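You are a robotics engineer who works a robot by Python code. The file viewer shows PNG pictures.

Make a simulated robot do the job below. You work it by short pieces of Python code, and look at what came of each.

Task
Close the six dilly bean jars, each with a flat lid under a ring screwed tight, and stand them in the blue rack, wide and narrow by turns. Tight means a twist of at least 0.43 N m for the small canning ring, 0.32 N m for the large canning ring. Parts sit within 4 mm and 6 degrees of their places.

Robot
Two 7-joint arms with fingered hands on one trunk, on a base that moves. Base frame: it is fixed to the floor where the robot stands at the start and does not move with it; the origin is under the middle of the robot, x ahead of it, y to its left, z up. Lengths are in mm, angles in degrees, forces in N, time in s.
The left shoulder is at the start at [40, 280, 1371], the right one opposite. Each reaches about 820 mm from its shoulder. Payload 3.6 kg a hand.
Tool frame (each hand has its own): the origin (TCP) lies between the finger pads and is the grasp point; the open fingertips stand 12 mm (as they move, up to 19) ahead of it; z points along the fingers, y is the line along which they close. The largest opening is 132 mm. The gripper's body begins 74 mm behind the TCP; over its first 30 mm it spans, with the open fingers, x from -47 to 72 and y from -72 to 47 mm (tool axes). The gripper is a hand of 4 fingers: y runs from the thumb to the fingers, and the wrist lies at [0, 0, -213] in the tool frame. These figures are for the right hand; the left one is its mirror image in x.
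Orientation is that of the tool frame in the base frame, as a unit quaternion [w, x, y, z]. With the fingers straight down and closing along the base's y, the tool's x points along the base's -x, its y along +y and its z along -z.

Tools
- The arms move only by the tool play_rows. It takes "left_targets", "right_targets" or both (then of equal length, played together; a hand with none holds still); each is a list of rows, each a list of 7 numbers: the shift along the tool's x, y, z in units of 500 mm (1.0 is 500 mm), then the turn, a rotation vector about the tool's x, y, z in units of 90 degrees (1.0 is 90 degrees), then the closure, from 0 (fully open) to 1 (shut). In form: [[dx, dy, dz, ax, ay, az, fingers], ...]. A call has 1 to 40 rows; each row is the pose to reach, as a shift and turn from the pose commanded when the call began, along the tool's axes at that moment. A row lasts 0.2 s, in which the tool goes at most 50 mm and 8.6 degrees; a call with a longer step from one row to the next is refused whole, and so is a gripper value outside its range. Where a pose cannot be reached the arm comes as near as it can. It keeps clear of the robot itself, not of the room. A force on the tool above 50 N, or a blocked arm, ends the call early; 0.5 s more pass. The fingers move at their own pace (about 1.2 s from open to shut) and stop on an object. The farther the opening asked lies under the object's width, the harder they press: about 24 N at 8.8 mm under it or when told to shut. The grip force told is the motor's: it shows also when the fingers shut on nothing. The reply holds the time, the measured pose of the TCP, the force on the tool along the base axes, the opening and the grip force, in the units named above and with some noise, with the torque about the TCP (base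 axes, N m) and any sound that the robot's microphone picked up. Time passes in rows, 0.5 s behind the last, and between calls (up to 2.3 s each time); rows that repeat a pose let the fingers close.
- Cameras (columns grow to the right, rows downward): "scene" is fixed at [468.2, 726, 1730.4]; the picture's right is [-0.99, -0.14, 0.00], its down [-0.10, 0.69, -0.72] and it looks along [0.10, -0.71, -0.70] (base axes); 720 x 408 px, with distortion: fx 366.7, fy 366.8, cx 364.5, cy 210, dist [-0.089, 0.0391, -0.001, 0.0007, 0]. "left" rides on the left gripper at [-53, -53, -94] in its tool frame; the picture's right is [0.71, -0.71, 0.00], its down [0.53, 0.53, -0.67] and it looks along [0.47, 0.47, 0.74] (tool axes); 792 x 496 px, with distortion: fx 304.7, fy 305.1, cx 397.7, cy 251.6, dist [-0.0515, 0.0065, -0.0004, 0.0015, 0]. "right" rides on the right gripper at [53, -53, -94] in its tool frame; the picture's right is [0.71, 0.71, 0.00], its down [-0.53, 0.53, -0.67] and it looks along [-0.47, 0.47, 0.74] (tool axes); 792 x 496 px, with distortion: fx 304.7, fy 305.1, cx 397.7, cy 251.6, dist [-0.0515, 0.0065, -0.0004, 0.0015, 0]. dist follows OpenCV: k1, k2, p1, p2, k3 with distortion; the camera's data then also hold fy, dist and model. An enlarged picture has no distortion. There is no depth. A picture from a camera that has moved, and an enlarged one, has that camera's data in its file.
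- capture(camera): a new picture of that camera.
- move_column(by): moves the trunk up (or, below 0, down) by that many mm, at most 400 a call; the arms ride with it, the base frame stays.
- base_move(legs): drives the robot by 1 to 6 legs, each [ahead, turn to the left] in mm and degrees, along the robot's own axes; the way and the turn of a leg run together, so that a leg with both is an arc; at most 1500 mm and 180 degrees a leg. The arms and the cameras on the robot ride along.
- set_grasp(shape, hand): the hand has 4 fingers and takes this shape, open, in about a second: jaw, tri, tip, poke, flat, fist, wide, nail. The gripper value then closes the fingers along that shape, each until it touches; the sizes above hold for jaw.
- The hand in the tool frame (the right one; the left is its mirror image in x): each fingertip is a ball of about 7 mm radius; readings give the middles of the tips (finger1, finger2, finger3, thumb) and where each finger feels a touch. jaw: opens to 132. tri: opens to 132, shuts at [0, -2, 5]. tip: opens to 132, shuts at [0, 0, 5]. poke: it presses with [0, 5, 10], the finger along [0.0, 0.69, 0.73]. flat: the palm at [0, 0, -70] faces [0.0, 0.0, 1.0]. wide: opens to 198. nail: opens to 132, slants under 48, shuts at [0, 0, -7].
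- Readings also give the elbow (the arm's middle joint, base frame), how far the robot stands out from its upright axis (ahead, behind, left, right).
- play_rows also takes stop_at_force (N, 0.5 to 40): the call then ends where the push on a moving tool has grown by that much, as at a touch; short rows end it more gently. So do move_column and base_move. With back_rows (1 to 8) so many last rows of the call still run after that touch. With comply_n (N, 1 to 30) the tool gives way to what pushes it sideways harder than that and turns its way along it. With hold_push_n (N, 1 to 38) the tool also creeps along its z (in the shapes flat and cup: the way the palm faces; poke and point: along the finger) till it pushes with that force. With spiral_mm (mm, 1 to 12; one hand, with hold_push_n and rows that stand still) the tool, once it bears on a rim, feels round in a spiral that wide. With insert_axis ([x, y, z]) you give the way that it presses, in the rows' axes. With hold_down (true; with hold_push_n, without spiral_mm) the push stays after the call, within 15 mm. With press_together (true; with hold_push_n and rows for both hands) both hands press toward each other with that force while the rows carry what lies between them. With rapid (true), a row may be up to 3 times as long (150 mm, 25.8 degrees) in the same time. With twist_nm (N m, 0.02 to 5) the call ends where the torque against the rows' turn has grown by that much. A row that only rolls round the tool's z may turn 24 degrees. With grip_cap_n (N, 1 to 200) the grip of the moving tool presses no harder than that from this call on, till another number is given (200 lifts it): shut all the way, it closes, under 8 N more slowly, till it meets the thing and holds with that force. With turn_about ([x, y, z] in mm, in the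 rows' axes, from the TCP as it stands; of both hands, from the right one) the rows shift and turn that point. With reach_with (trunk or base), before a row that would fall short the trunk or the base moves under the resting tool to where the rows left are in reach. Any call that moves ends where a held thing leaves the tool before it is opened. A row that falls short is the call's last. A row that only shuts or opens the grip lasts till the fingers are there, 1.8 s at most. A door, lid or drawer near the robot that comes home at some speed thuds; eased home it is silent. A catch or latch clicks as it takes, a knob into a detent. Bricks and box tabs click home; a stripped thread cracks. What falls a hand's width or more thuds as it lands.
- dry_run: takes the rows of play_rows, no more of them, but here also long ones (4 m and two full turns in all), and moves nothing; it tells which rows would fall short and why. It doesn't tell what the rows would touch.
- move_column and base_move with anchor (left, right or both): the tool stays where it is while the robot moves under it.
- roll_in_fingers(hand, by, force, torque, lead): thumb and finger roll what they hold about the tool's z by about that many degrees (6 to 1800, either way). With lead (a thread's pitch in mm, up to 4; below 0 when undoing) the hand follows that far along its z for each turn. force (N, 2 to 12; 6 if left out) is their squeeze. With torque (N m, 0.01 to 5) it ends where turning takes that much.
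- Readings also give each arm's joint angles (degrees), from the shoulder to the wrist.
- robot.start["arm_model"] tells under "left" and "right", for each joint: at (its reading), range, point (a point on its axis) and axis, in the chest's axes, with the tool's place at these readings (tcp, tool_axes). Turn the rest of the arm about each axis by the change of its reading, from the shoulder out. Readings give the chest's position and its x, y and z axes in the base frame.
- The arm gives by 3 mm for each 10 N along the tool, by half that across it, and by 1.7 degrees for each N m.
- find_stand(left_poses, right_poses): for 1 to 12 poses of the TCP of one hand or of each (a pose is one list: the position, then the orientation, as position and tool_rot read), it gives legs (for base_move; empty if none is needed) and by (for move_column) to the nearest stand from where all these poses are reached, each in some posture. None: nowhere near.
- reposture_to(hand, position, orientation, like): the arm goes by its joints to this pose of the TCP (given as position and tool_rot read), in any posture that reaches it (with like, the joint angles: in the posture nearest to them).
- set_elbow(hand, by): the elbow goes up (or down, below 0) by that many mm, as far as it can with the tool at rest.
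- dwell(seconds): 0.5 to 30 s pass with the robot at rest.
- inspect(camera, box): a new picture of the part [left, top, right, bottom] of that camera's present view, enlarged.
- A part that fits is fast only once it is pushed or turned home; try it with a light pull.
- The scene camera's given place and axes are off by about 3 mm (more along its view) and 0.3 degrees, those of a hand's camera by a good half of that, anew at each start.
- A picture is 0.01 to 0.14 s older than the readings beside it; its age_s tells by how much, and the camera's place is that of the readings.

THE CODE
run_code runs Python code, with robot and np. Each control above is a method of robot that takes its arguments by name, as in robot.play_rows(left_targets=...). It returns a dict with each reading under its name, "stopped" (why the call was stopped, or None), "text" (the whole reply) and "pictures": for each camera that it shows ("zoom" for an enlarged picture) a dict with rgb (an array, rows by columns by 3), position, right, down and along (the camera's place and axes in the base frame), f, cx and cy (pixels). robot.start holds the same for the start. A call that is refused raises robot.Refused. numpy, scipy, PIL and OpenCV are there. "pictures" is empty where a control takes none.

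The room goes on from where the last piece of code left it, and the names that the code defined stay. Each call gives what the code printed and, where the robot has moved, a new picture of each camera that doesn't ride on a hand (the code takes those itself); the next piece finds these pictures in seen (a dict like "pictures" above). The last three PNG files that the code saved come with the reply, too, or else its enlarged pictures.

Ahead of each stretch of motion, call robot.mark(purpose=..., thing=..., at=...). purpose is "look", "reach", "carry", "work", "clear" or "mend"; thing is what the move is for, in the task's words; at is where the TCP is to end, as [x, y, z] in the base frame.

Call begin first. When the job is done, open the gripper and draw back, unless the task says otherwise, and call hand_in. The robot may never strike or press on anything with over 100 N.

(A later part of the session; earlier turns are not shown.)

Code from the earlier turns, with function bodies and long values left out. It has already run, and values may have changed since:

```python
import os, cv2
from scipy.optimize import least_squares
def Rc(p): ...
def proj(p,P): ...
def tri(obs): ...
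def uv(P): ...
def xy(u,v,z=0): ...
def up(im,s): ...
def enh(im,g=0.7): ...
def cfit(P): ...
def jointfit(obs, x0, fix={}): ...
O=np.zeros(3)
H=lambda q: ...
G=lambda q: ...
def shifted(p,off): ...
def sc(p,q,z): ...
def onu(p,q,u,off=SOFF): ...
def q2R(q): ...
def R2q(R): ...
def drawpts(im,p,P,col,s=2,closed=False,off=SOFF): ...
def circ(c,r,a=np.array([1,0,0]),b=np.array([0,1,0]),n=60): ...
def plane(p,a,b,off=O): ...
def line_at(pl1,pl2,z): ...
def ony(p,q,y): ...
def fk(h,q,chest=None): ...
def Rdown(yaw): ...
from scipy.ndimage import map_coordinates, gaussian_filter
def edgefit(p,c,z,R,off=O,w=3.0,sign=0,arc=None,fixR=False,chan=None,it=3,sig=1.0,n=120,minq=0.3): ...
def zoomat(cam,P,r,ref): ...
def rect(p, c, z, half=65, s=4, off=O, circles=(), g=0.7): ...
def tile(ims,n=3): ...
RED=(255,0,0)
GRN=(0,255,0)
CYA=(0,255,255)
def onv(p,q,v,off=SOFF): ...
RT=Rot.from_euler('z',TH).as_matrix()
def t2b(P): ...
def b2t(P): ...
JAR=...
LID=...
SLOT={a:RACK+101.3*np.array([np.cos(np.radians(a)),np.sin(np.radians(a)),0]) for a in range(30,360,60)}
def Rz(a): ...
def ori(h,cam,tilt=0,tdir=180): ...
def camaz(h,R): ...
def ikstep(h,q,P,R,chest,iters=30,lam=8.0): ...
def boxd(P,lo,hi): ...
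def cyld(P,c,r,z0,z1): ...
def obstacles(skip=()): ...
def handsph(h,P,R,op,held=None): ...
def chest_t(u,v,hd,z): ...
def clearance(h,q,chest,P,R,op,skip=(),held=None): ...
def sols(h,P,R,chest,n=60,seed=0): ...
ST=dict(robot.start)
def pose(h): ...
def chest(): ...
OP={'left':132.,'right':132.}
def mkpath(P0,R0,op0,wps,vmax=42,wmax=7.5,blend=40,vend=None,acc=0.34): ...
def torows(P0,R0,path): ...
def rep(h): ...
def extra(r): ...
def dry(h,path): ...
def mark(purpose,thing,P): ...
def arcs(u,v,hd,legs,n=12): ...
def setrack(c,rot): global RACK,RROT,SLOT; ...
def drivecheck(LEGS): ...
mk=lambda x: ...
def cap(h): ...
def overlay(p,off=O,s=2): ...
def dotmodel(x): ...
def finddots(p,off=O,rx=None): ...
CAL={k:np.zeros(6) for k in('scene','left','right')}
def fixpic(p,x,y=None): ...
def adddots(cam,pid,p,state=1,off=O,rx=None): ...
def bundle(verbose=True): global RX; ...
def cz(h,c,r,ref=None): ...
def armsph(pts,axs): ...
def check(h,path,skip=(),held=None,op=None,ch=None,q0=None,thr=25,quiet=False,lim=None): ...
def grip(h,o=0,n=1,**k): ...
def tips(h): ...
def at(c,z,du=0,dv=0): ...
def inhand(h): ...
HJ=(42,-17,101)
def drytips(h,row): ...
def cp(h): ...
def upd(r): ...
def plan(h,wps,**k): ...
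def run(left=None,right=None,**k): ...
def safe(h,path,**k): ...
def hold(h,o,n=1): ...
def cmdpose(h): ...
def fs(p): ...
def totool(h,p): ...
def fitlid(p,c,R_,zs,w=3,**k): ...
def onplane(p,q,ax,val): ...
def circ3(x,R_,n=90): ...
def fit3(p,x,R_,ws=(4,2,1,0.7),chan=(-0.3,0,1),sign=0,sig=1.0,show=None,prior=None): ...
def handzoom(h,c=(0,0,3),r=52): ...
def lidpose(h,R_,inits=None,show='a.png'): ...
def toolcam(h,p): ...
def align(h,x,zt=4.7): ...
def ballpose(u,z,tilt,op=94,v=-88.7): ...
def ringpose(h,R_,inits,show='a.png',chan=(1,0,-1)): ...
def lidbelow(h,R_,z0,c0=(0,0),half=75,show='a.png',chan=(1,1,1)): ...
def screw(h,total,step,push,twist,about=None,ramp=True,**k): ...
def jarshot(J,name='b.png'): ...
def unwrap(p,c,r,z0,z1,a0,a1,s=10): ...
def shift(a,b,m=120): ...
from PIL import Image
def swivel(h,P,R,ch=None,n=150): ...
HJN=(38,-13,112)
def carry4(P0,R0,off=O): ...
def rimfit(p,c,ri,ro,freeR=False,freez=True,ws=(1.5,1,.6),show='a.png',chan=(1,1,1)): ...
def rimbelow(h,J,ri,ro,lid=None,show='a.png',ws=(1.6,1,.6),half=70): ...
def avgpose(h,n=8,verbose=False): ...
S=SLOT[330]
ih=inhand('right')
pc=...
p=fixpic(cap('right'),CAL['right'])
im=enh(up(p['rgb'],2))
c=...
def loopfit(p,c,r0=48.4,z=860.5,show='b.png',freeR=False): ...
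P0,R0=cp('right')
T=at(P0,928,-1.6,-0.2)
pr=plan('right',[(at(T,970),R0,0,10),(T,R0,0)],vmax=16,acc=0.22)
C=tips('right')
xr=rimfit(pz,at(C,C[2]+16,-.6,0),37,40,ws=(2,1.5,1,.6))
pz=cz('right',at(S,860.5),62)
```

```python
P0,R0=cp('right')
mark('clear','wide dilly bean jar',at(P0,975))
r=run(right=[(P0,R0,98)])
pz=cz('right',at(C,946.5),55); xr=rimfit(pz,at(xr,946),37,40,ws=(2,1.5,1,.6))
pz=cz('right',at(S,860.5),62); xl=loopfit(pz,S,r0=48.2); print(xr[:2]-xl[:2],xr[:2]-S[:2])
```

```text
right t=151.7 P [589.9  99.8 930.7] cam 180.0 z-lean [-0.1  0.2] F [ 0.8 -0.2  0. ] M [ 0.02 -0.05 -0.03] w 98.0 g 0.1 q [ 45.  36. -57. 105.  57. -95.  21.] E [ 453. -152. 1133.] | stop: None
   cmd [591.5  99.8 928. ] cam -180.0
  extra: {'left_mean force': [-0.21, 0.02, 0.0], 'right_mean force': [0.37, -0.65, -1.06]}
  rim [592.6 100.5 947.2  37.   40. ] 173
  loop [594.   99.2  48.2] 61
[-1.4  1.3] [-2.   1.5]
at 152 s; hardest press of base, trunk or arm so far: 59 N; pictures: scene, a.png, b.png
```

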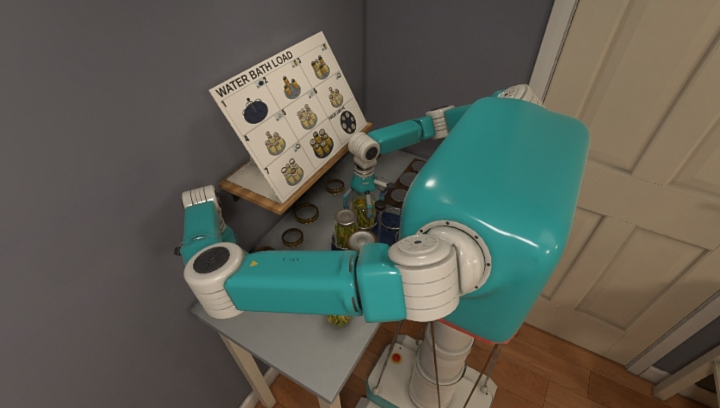

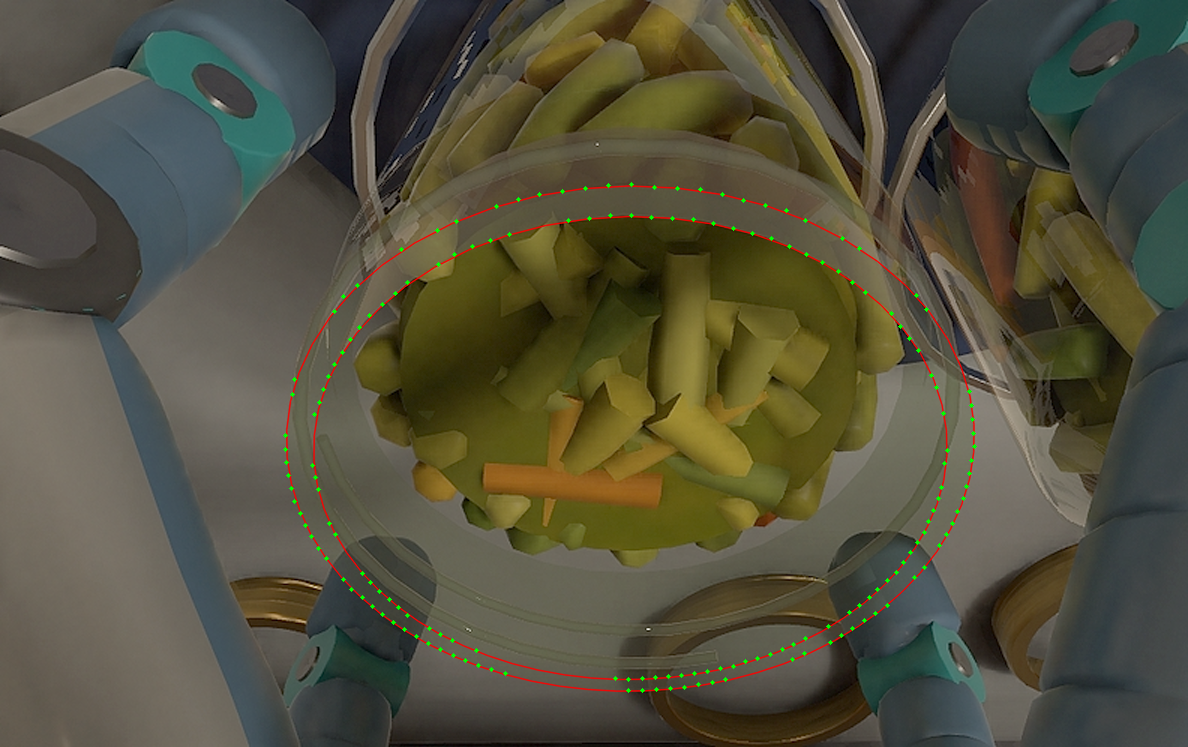

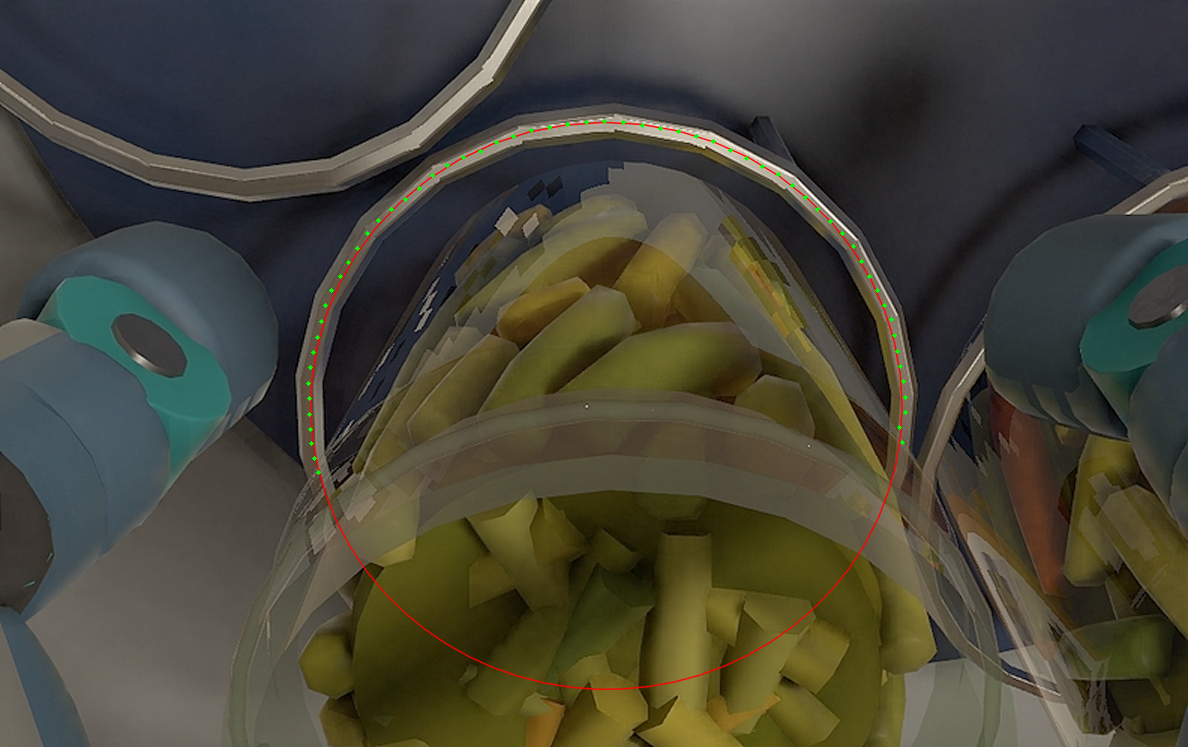

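```python
JAR['J6']=np.array([592.9,100.3,946.3])
P0,R0=cp('right'); PR={}
for caz in (180,90):
    f_=lambda t:180+(caz-180)*t
    PR[caz]=plan('right',[(at(P0,975),R0,98,12),(np.array([590,0,972.]),ori('right',f_(.25)),96,40),(np.array([565,-140,905.]),ori('right',f_(.85)),94,40),(at(LID['D'],885),ori('right',caz),94,15),(at(LID['D'],858),ori('right',caz),94)])
    check('right',PR[caz],skip=('J6','lidD'),thr=50)
P0,R0=cp('left'); G1=at(JAR['J1'],933); pl=plan('left',[(at(G1,958),R0,84,10),(G1,R0,84)],vmax=20)
q=check('left',pl,skip=('J1',),thr=40); S=SLOT[270]
def carry1(P0,R0,off=O,caz=35):
    return mkpath(P0,R0,0,[(at(P0,975,-4,0),R0,0,20),(np.array([690,530,1065.]),ori('left',62),0,40),(np.array([575,490,1095.]),ori('left',60),0,50),(np.array([520,300,1140.]),ori('left',55),0,50),(np.array([508,130,1142.]),ori('left',42),0,30),(at(S,1125)+off,ori('left',caz),0,30),(at(S,1060)+off,ori('left',caz),0,10),(at(S,992)+off,ori('left',caz),0)],vmax=38,acc=0.25)
pc=carry1(G1,R0)
q2=check('left',pc,skip=('J1','table'),held=HJN,op=63,q0=q,thr=40)
check('left',[(at(S,939),ori('left',35),78)],skip=('J1','table'),q0=q2,thr=40)
```

```text
plan right 12 rows; q [ 20.  69. -46.  98.  66. -68. -16.] elbow [ 309. -294. 1189.] {'shelf': (21, 'neck', 0), 'card': (29, 'neck', 1), 'rightwall': (7, 'elbow', 9), 'table': (25, 'finger', 11), 'knob': (17, 'finger', 1), 'J4': (22, 'finger', 0), 'lidB': (33, 'finger', 11), 'lidE': (39, 'finger', 11), 'lidF': (28, 'finger', 11)} BAD [('rightwall', 'elbow', 24, 7), ('rightwall', 'elbow', 14, 8), ('rightwall', 'elbow', 7, 9)]
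 plan right 16 rows; q [ 11.  61. -30.  98.  59. -78.  69.] elbow [ 286. -279. 1145.] {'shelf': (21, 'neck', 0), 'card': (29, 'neck', 1), 'rightwall': (21, 'elbow', 13), 'table': (25, 'finger', 15), 'knob': (17, 'finger', 1), 'J4': (22, 'finger', 0), 'lidB': (33, 'finger', 15), 'lidE': (39, 'finger', 15), 'lidF': (28, 'finger', 15)} BAD [('rightwall', 'elbow', 21, 13), ('rightwall', 'elbow', 23, 14)]
 plan left 5 rows; q [ 67.  37. -76.  59. -97.  74.  57.] elbow [ 525.  652. 1229.] {'backwall': (36, 'finger', 4)} ok []
 plan left 26 rows; q [ 91. -21. -82.  49. -94.  79.  78.] elbow [ 467.  331. 1262.] {'knob': (14, 'held', 19), 'rack': (8, 'held', 25), 'J3': (27, 'held', 7), 'J6': (19, 'held', 22)} ok []
 plan left 1 rows; q [ 84. -21. -86.  49. -99.  74.  78.] elbow [ 466.  341. 1231.] {'knob': (26, 'finger', 0), 'J6': (19, 'finger', 0)} BAD [('ik', np.float64(11.9))]
at 152 s; hardest press of base, trunk or arm so far: 59 N; pictures: scene
```

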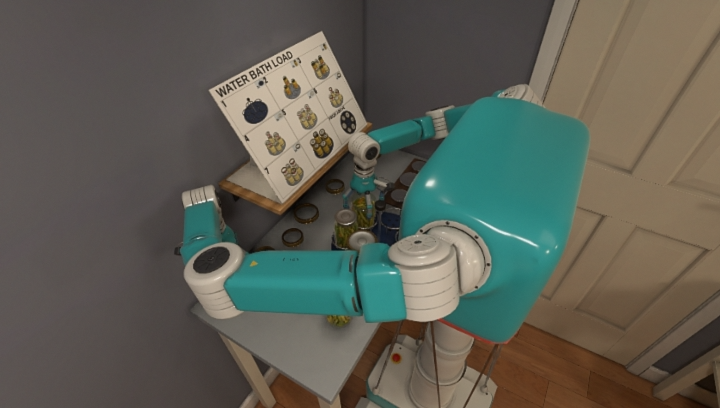

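```python
for ch in (chest(),chest_t(199.5,267,-1,1250),chest_t(199.5,267,-5,1300)):
    print(ch[0]); swivel('left',at(SLOT[270],939),ori('left',35),ch,60)
P0,R0=cp('left')
print(robot.dry_run(left_targets=torows(P0,R0,list(pl)+list(pc)+[(at(SLOT[270],z),ori('left',35),0) for z in (975,955,939)]))['text'])
```

```text
[ 200.8  267.7 1298.5]
[ 199.5  267.  1250. ]
   [ 463.  334. 1194.] [  85.  -22.  -76.   49.   77.  -83. -103.] {}
   [ 461.  318. 1253.] [ 102.  -21.  -98.   49.  109.  -68. -104.] {}
[ 199.5  267.  1300. ]
   [ 460.  334. 1188.] [  71.  -22.  -70.   48. -121.   86.   76.] {}
   [ 470.  309. 1277.] [  97.  -21. -105.   48.  -71.   62.   78.] {}
left hand would fall short: row 24, 25, 26, 27, 28, 29, 30, 31, 32, 33, 34 (row 24: the arm would meet the other arm; short by 11.0 mm and 1.0 degrees; no clear posture reaches the last pose from here; it does with the tool turned by [-26.0, 16.0, 0.0] degrees about the base axes; with reach_with the robot looks for a place from which the rows are in reach)
left fingertips at the last pose, as now bent (base frame): [[515.0, -98.0, 934.0], [446.0, -114.0, 934.0], [462.0, -183.0, 934.0], [532.0, -167.0, 934.0]]
at 152 s; hardest press of base, trunk or arm so far: 59 N; pictures: scene
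```

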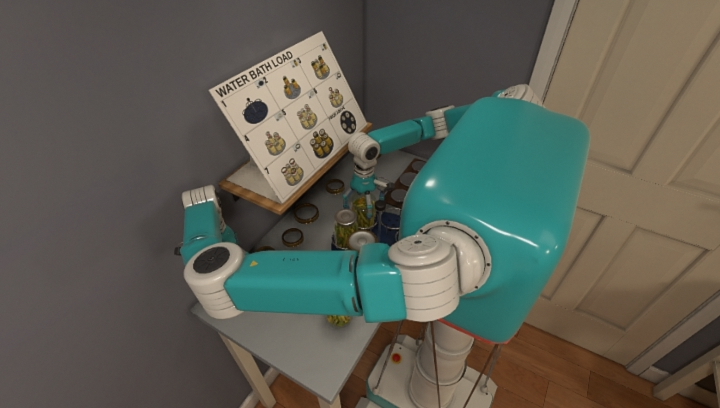

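```python
for z in (1200,1150,1100):
    for zt in (939,1130):
        print(z,zt); swivel('left',at(SLOT[270],zt),ori('left',35),chest_t(199.5,267,-1,z),50)
def PQ(P,R): return [float(v) for v in t2b(P)]+[float(v) for v in R2q(RT@R)]
print(robot.find_stand(left_poses=[PQ(at(SLOT[270],939),ori('left',35)),PQ(G1,ori('left',66))])['text'])
```

```text
1200 939
   [ 466.  337. 1141.] [  83.  -22.  -62.   53. -114.   94.   77.] {}
   [ 476.  333. 1205.] [  99.  -17.  -83.   54.   96.  -79. -100.] {}
   [ 468.  324. 1238.] [ 108.  -17.  -94.   54.  112.  -70. -102.] {}
   [ 425.  293. 1287.] [ 127.  -22. -117.   53.  -29.   57.   65.] {}
1200 1130
   [ 466.  324. 1257.] [ 107.  -18.  -45.   50. -101.  108.   78.] {}
   [ 460.  335. 1319.] [ 121.  -10.  -71.   50.  111.  -93. -104.] {}
   [ 440.  332. 1354.] [130.  -8. -87.  50. -49.  84.  71.] {}
   [ 387.  311. 1388.] [ 146.  -11. -114.   50.  -13.   75.   57.] {}
1150 939
   [ 474.  336. 1122.] [  89.  -20.  -59.   55. -109.   98.   79.] {}
   [ 480.  337. 1185.] [105. -15. -79.  56.  99. -82. -99.] {}
   [ 437.  309. 1261.] [ 127.  -16. -108.   56.  -39.   63.   69.] {}
   [ 406.  291. 1277.] [ 136.  -19. -120.   55.  -17.   59.   59.] {}
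1150 1130
   [ 451.  320. 1253.] [117. -15. -46.  42. -92. 108.  75.] {}
   [ 443.  328. 1293.] [ 127.  -10.  -69.   43.  114.  -98. -107.] {}
   [ 413.  324. 1330.] [138.  -8. -94.  43. -37.  88.  65.] {}
   [ 377.  310. 1346.] [ 149.  -11. -116.   43.   -9.   84.   55.] {}
1100 939
   [ 468.  328. 1081.] [  91.  -22.  -47.   55. -116.  107.   78.] {}
   [ 478.  338. 1167.] [ 110.  -12.  -76.   56.  103.  -86. -100.] {}
   [ 457.  329. 1213.] [123. -11. -92.  56. -54.  74.  75.] {}
   [ 431.  316. 1239.] [ 132.  -12. -105.   56.  -36.   68.   68.] {}
   [ 398.  298. 1255.] [ 141.  -16. -118.   56.  -14.   64.   58.] {}
1100 1130
   [ 419.  306. 1239.] [128. -16. -45.  29. -88. 111.  68.] {}
   [ 402.  312. 1273.] [139. -11. -84.  29. -45. 100.  63.] {}
legs: [[0.0, -30.0]]
by: 0.0
at 152 s; hardest press of base, trunk or arm so far: 59 N; pictures: scene
```

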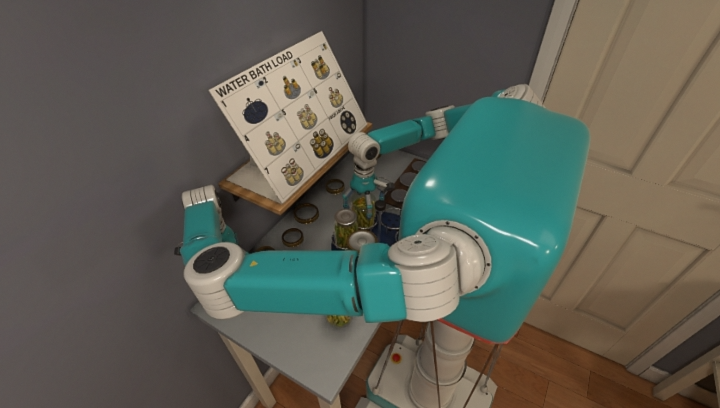

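```python
P0,R0=cp('right')
pr=plan('right',[(at(P0,975),R0,98,12),(np.array([592,-10,962.]),ori('right',150),96,40),(np.array([578,-140,885.]),ori('right',100),94,40),(at(LID['D'],858),ori('right',90),94)])
safe('right',pr,skip=('J6',),thr=50,lim={'rightwall':22,'lidD':3})
mark('reach','large flat lid',at(LID['D'],844))
r=run(right=pr)
x=lidpose('right',41.8,inits=([0,0,17,0,0],[1,1,18,0,0],[-1,-1,16,0,0])); P,R=pose('right'); print(P+R@x[:3])
```

```text
plan right 16 rows; q [ 11.  61. -30.  98.  59. -78.  69.] elbow [ 286. -278. 1144.] {'shelf': (21, 'neck', 0), 'card': (29, 'neck', 5), 'rightwall': (28, 'elbow', 15), 'table': (25, 'finger', 15), 'knob': (17, 'finger', 1), 'J4': (22, 'finger', 0), 'lidB': (24, 'finger', 13), 'lidD': (10, 'finger', 15), 'lidE': (39, 'finger', 15), 'lidF': (28, 'finger', 15)} ok []
right t=155.5 P [ 552.  -189.5  856.2] cam 89.9 z-lean [-0.3 -0. ] F [ 0.5  0.1 -0.1] M [ 0.05 -0.02  0.01] w 95.0 g 0.2 q [ 11.  60. -29.  98.  58. -79.  68.] E [ 283. -275. 1142.] | stop: None
   cmd [ 551.4 -189.1  858. ] cam 90.0
  in hand [-0.7 -0.6 15.7 -0.3  0.1] 120 0.05
[ 551.  -189.6  840.5]
at 156 s; hardest press of base, trunk or arm so far: 59 N; pictures: scene, a.png
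```

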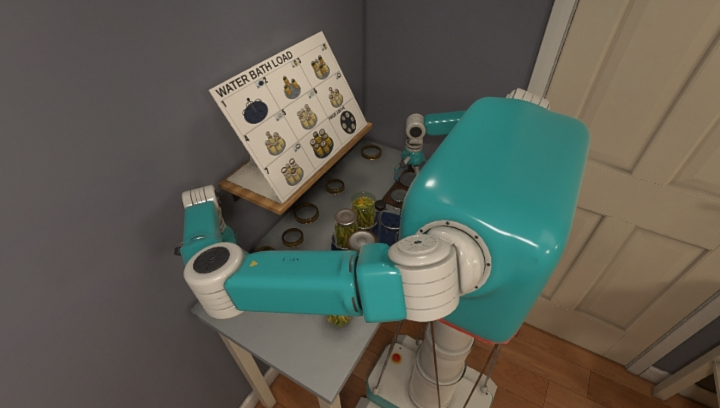

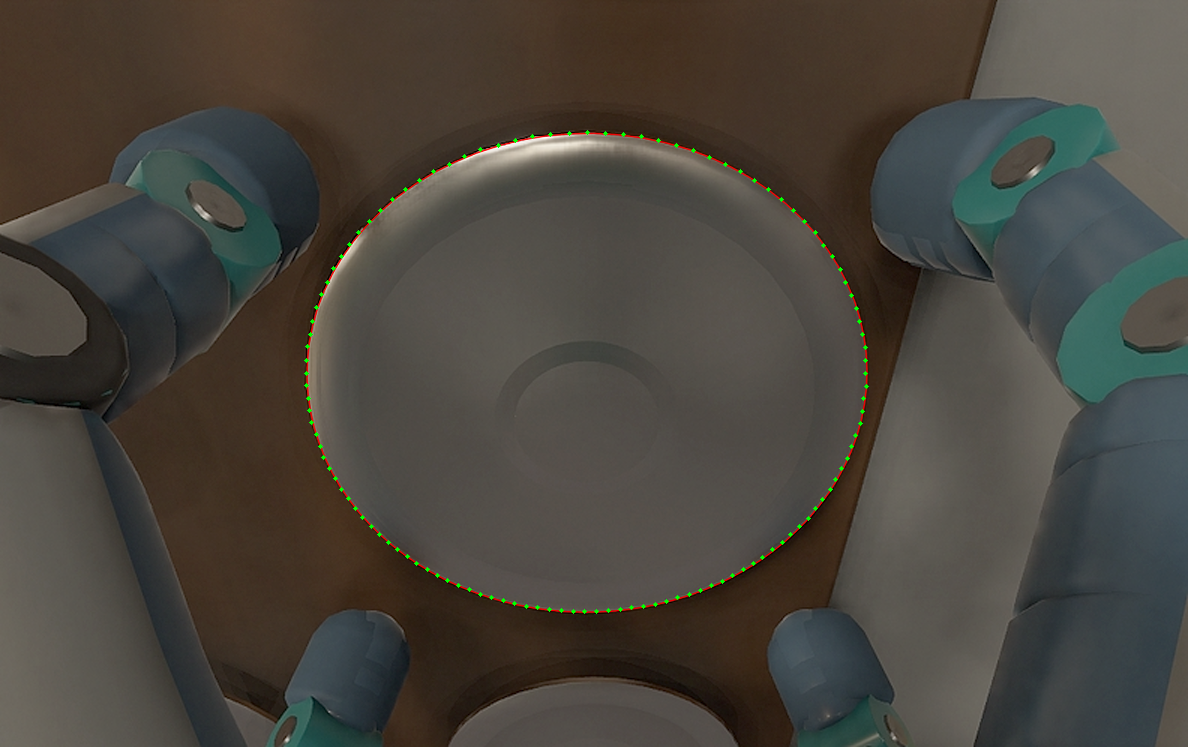

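```python
def lidpick(k,R_,zc=843.7,h='right'):
    P0,R0=cp(h); P,R=pose(h); W=P+R@x[:3]; T=at((W+LID[k])/2,zc)
    r=run(**{h:plan(h,[(T,R0,OP[h])],vmax=8)})
    y=lidpose(h,R_); P,R=pose(h); print('lid at',P+R@y[:3])
    if 2.2<=y[2]<=3.9 and np.hypot(y[0],y[1])<2.2:
        grip(h,grip_cap_n=2); y=lidpose(h,R_); tz=np.array(ST[h+'_touch'])[:,2]; print('touch z',tz)
    return y
y=lidpick('D',41.8)
```

```text
right t=157.4 P [ 551.9 -188.4  843.3] cam 90.0 z-lean [-0.2  0. ] F [-0.1 -0.6  0.3] M [-0.05  0.02  0.04] w 95.0 g 0.0 q [ 11.  59. -30.  96.  57. -78.  68.] E [ 284. -274. 1136.] | stop: None
   cmd [ 550.7 -189.6  843.1] cam 90.0
  in hand [ 0.  -0.3  2.4 -0.2  0.1] 120 0.06
lid at [ 551.6 -188.2  840.9]
right t=158.8 P [ 551.9 -188.4  843.2] cam 90.0 z-lean [-0.2  0. ] F [-0.1 -0.4  0.1] M [ 0.02  0.01 -0.02] w 81.1 g 2.2 q [ 11.  59. -30.  96.  57. -78.  68.] E [ 284. -274. 1136.] | stop: None
  extra: {'left_mean force': [-0.08, -0.14, -0.05], 'right_mean force': [0.01, -0.15, 0.21], 'right_touch': [[40.6, -1.6, 5.2], [-0.9, 39.4, 4.8], [-42.8, -1.5, 4.1], [-0.4, -42.9, 4.9]]}
  tips [[45.8, -0.5, 5.6], [-0.6, 45.1, 5.2], [-47.3, 0.0, 5.1], [-0.3, -48.6, 5.3]] centre [-0.8 -1.8] R-7 39.7 world [ 550.1 -187.7  843.2]
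  in hand [-1.2 -1.3  2.3 -0.6  0.1] 101 0.06
touch z [5.2 4.8 4.1 4.9]
at 159 s; hardest press of base, trunk or arm so far: 59 N; pictures: scene, a.png
```

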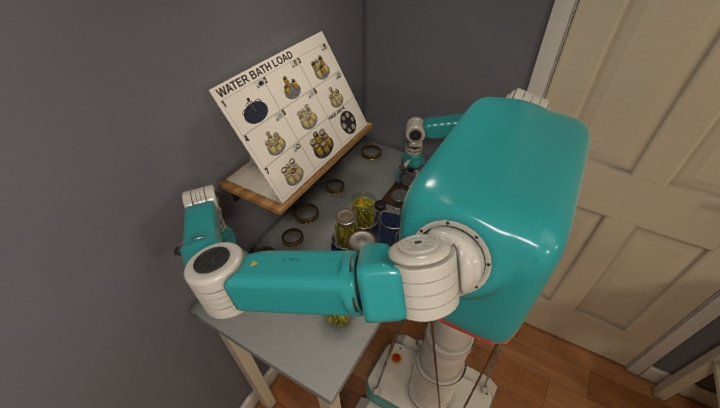

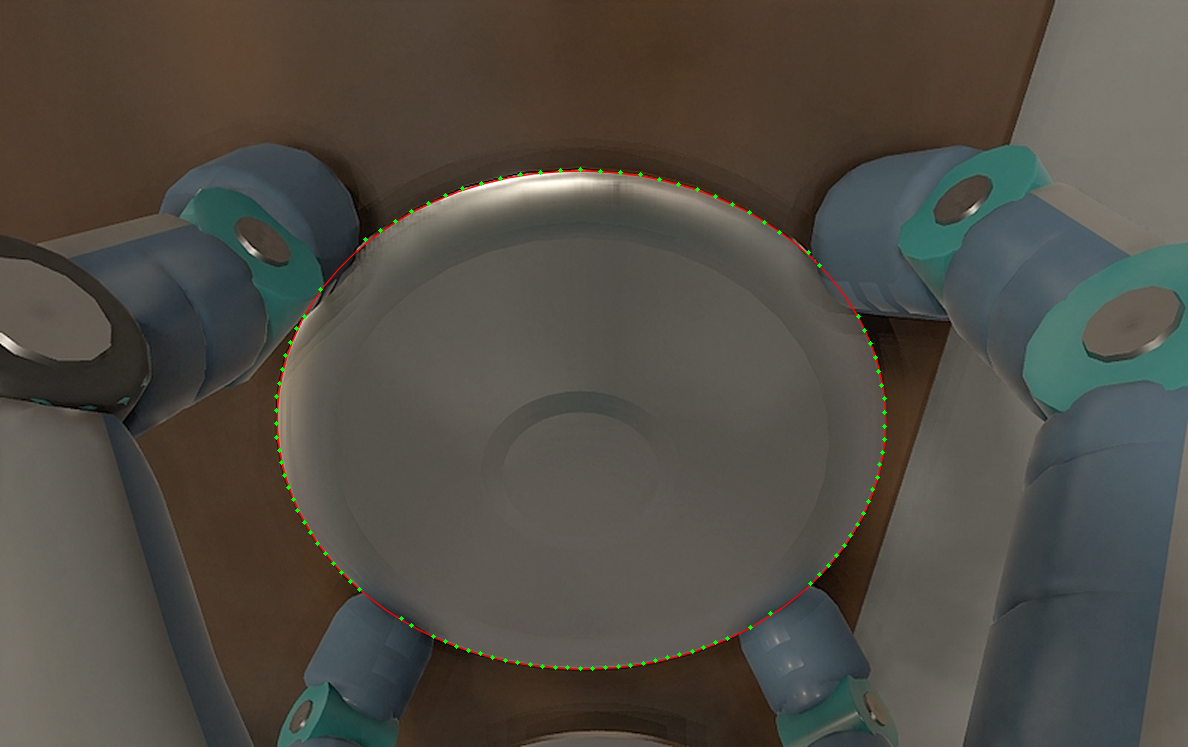

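```python
LID.pop('D'); IH=np.array([-1.1,-1.4,0]); J=JAR['J6']; P0,R0=cp('right'); Rf=ori('right',90)
pr=plan('right',[(at(P0,866),R0,0,12),(np.array([580,-135,895.]),R0,0,30),(np.array([592,-20,968.]),Rf,0,50),(at(J,970)-Rf@IH,Rf,0)],vmax=34,acc=0.16)
safe('right',pr,held=(42,2,6),op=83,thr=40,lim={'rightwall':22,'table':5})
mark('carry','large flat lid',at(J,950))
r=run(right=pr)
x=lidpose('right',41.8,show='b.png'); c=rimbelow('right',J,37,40,lid=(x[:3],41.8)); print(Rf@(c-x[:3]))
```

```text
plan right 15 rows; q [  40.   30.  -43.  107.   52. -109.  106.] elbow [ 440. -132. 1106.] {'shelf': (20, 'neck', 13), 'card': (27, 'neck', 12), 'rightwall': (28, 'elbow', 1), 'table': (17, 'finger', 0), 'knob': (24, 'finger', 14), 'J4': (22, 'held', 14), 'J6': (7, 'finger', 10), 'lidB': (30, 'held', 0), 'lidF': (22, 'held', 0)} BAD [('J6', 'finger', 7, 10), ('J6', 'finger', 8, 11), ('J6', 'finger', 8, 12)]
Traceback (most recent call last):
  File "code119", line 4, in <module>
    safe('right',pr,held=(42,2,6),op=83,thr=40,lim={'rightwall':22,'table':5})
    ~~~~^^^^^^^^^^^^^^^^^^^^^^^^^^^^^^^^^^^^^^^^^^^^^^^^^^^^^^^^^^^^^^^^^^^^^^
  File "code33", line 28, in safe
    if check.bad: raise RuntimeError('clearance')
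                  ^^^^^^^^^^^^^^^^^^^^^^^^^^^^^^^
RuntimeError: clearance
at 159 s; hardest press of base, trunk or arm so far: 59 N; pictures: scene
```

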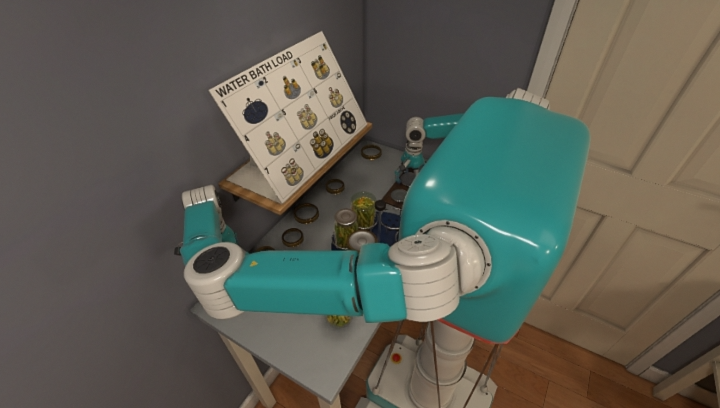

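```python
pr=plan('right',[(at(P0,866),R0,0,12),(np.array([580,-135,895.]),R0,0,30),(np.array([592,-20,976.]),Rf,0,50),(at(J,971)-Rf@IH,Rf,0)],vmax=34,acc=0.16)
safe('right',pr,held=(42,2,6),op=83,lim={'rightwall':22,'table':5})
mark('carry','large flat lid',at(J,950))
r=run(right=pr)
x=lidpose('right',41.8,show='b.png'); c=rimbelow('right',J,37,40,lid=(x[:3],41.8)); print(Rf@(c-x[:3]))
```

```text
plan right 15 rows; q [  40.   31.  -43.  108.   53. -109.  106.] elbow [ 441. -133. 1107.] {'shelf': (20, 'neck', 14), 'table': (17, 'finger', 0), 'knob': (24, 'finger', 14), 'J4': (22, 'held', 14), 'J6': (9, 'finger', 14), 'lidF': (22, 'held', 0)} ok []
right t=162.3 P [594.4  99.5 970.7] cam 89.9 z-lean [-0.3 -0.2] F [ 0.2  0.6 -0.1] M [ 0.02 -0.02  0.01] w 81.1 g 1.8 q [  46.   36.  -52.  108.   60. -102.  112.] E [ 459. -152. 1141.] | stop: None
   cmd [594.5 100.2 971.1] cam 90.0
  extra: {'right_touch': [[40.8, -1.1, 5.7], [-1.5, 39.7, 4.6], [-41.7, -1.3, 5.1], [-1.0, -43.0, 4.7]]}
  in hand [-1.  -1.3  2.4 -0.5 -0. ] 96 0.07
  rim in hand [ 0.1 -1.2 24.4] 82 world [593.5 100.3 946.3]
[  0.9   0.6 -22. ]
at 162 s; hardest press of base, trunk or arm so far: 59 N; pictures: scene, b.png, a.png
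```

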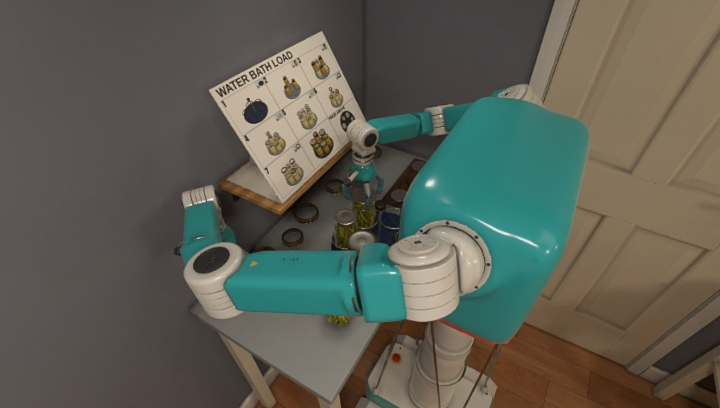

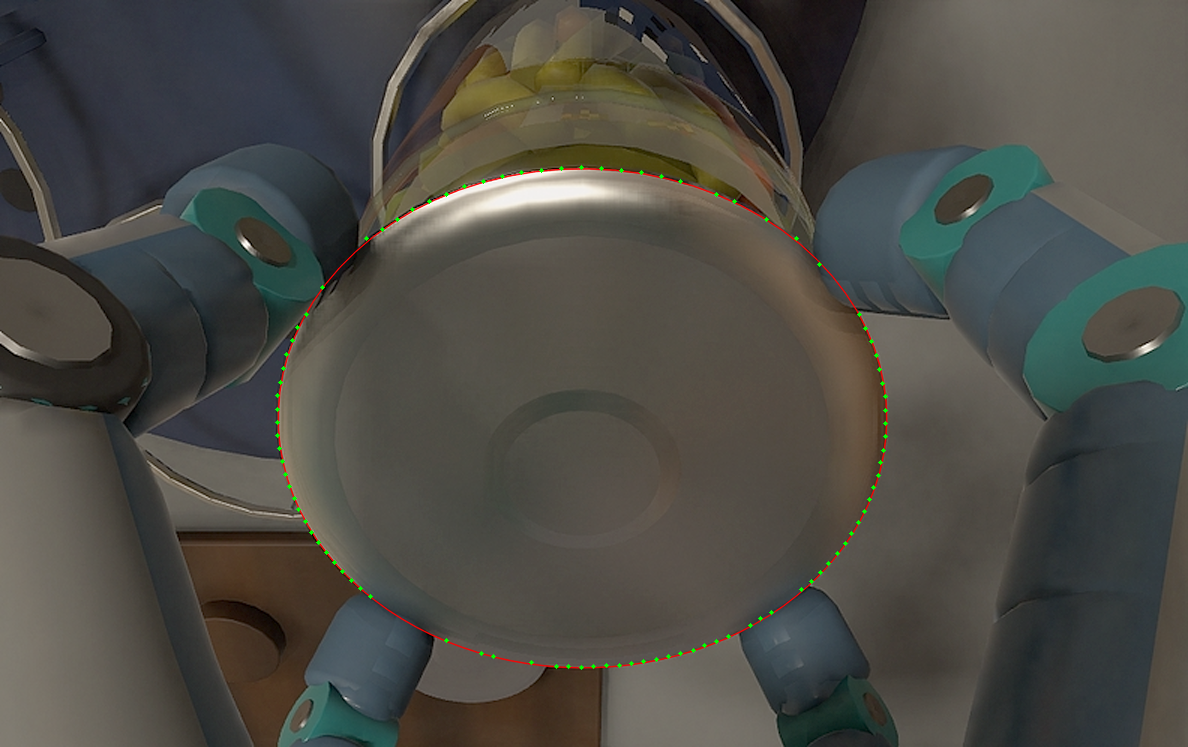

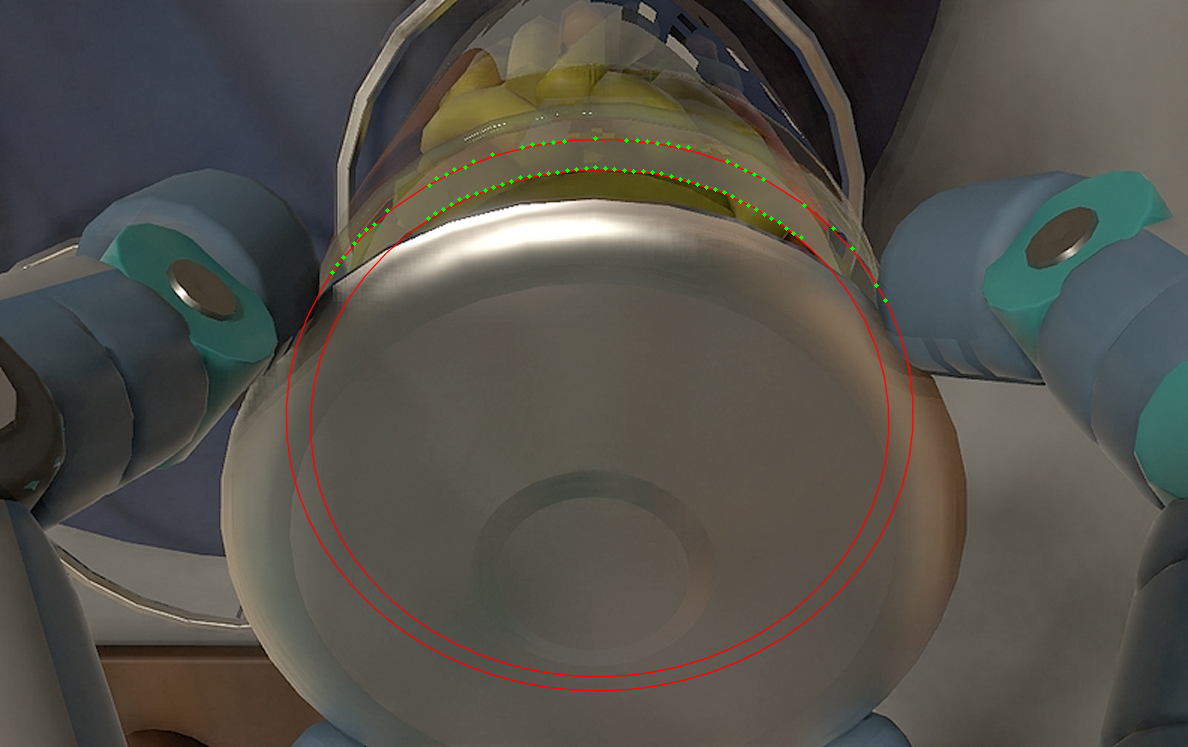

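```python
P0,R0=cp('right'); T=at(P0,949.3,0.8,0.2)
r=run(right=plan('right',[(at(T,960),R0,0,3),(T,R0,0)],vmax=7,acc=0.25))
x=lidpose('right',41.8,show='b.png'); P,R=pose('right'); print(P+R@x[:3])
```

```text
right t=164.2 P [594.3 101.1 949.5] cam 90.0 z-lean [-0.2 -0.1] F [-0.2  0.2  0. ] M [ 0.01 -0.02 -0.01] w 81.1 g 2.5 q [ 45.  35. -53. 106.  58. -99. 110.] E [ 455. -147. 1133.] | stop: None
   cmd [595.2 100.3 949.9] cam 90.0
  extra: {'right_touch': [[40.6, -1.1, 4.6], [-0.8, 40.3, 5.2], [-41.9, -1.1, 4.9], [-0.8, -43.5, 4.7]]}
  in hand [-1.  -1.3  2.5 -0.5  0. ] 95 0.06
[592.7 101.3 947.1]
at 164 s; hardest press of base, trunk or arm so far: 59 N; pictures: scene, b.png
```

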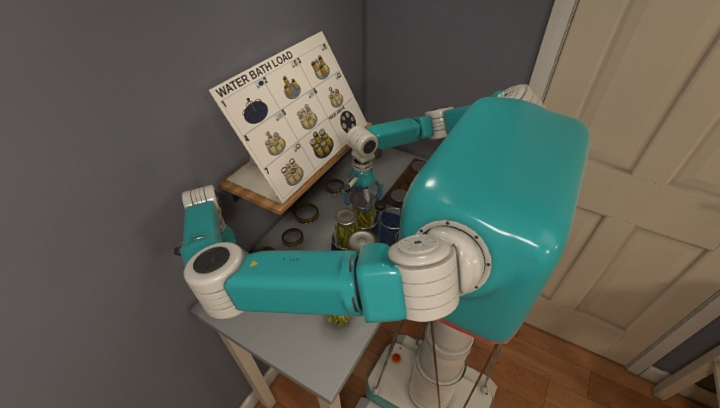

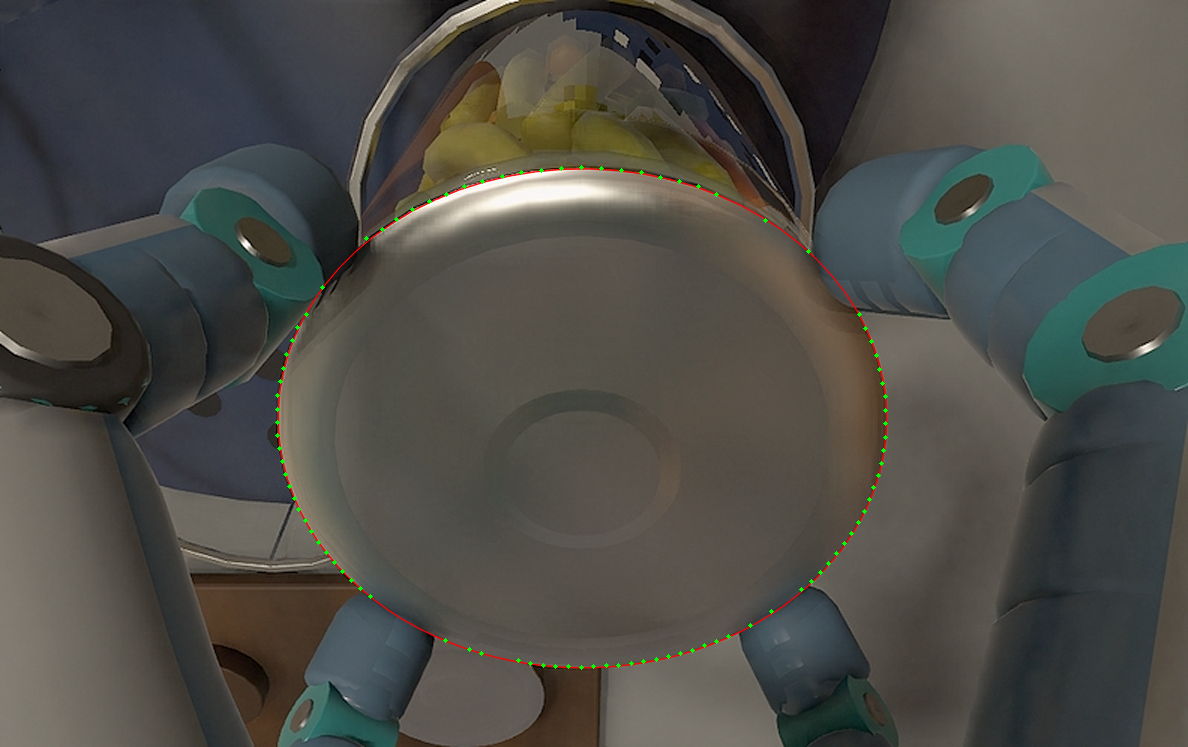

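```python
P0,R0=cp('right'); T=P0+[0.3,-0.7,-1.3]
r=run(right=[(T,R0,0),(T,R0,0),(T,R0,96)])
x=lidpose('right',41.8,show='b.png'); P,R=pose('right'); print(P+R@x[:3])
pz=cz('right',at(SLOT[330],860.5),62); xl=loopfit(pz,SLOT[330],r0=48.2,show='a.png')
P0,R0=cp('right')
for k in 'EF':
  for caz in (90,0):
    f_=lambda t:90+(caz-90)*t
    pr=plan('right',[(at(P0,975),R0,96,12),(np.array([590,-10,962.]),ori('right',f_(.2)),96,40),(np.array([560 if k=='F' else 520,-170,885.]),ori('right',f_(.75)),94,40),(at(LID[k],858),ori('right',caz),94 if k=='E' else 78)])
    print(k,caz,end=''); check('right',pr,skip=('J6','lid'+k),thr=40)
```

```text
right t=165.8 P [595.4  99.8 949.2] cam 90.0 z-lean [-0.2 -0.1] F [-0.4 -0.1 -0.8] M [-0.    0.01 -0.04] w 94.2 g 0.1 q [ 45.  36. -53. 106.  58. -99. 110.] E [ 453. -148. 1136.] | stop: None
   cmd [595.7  99.8 948.1] cam 90.0
  extra: {'left_mean force': [0.19, 0.09, 0.13], 'right_mean force': [0.07, 0.11, 0.14]}
  in hand [-0.5 -2.   1.9 -0.2  0.1] 111 0.06
[593.6 100.8 947.3]
  loop [594.6  99.2  48.2] 56
E 90 plan right 14 rows; q [ -2.  85. -38. 101.  75. -52.  61.] elbow [ 229. -324. 1253.] {'shelf': (18, 'neck', 0), 'card': (24, 'neck', 0), 'rightwall': (-18, 'elbow', 13), 'table': (25, 'finger', 13), 'knob': (22, 'finger', 0), 'J4': (25, 'finger', 0), 'lidB': (39, 'finger', 8), 'lidF': (16, 'finger', 11)} BAD [('rightwall', 'elbow', 13, 7), ('rightwall', 'elbow', 3, 8), ('rightwall', 'elbow', -5, 9)]
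E 0 plan right 16 rows; q [-13.  73. -16. 100.  67. -66. 146.] elbow [ 192. -310. 1198.] {'shelf': (18, 'neck', 0), 'card': (24, 'neck', 0), 'rightwall': (-4, 'elbow', 15), 'table': (25, 'finger', 15), 'knob': (22, 'finger', 0), 'J4': (25, 'finger', 0), 'lidB': (37, 'finger', 11), 'lidF': (14, 'finger', 13)} BAD [('rightwall', 'elbow', 21, 9), ('rightwall', 'elbow', 15, 10), ('rightwall', 'elbow', 8, 11)]
F 90 plan right 13 rows; q [ 16.  71. -40.  84.  74. -66.  55.] elbow [ 294. -302. 1197.] {'shelf': (18, 'neck', 0), 'card': (25, 'neck', 0), 'rightwall': (4, 'elbow', 11), 'table': (25, 'finger', 12), 'knob': (22, 'finger', 0), 'J4': (25, 'finger', 0), 'lidB': (39, 'finger', 8), 'lidE': (26, 'finger', 11)} BAD [('rightwall', 'elbow', 21, 7), ('rightwall', 'elbow', 13, 8), ('rightwall', 'elbow', 8, 9)]
F 0 plan right 15 rows; q [  9.  63. -22.  83.  64. -75. 141.] elbow [ 277. -287. 1155.] {'shelf': (18, 'neck', 0), 'card': (25, 'neck', 0), 'rightwall': (19, 'elbow', 13), 'table': (25, 'finger', 14), 'knob': (22, 'finger', 0), 'J4': (25, 'finger', 0), 'lidB': (38, 'finger', 10), 'lidE': (27, 'finger', 13)} BAD [('rightwall', 'elbow', 22, 11), ('rightwall', 'elbow', 20, 12), ('rightwall', 'elbow', 19, 13)]
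at 166 s; hardest press of base, trunk or arm so far: 59 N; pictures: scene, b.png, a.png
```

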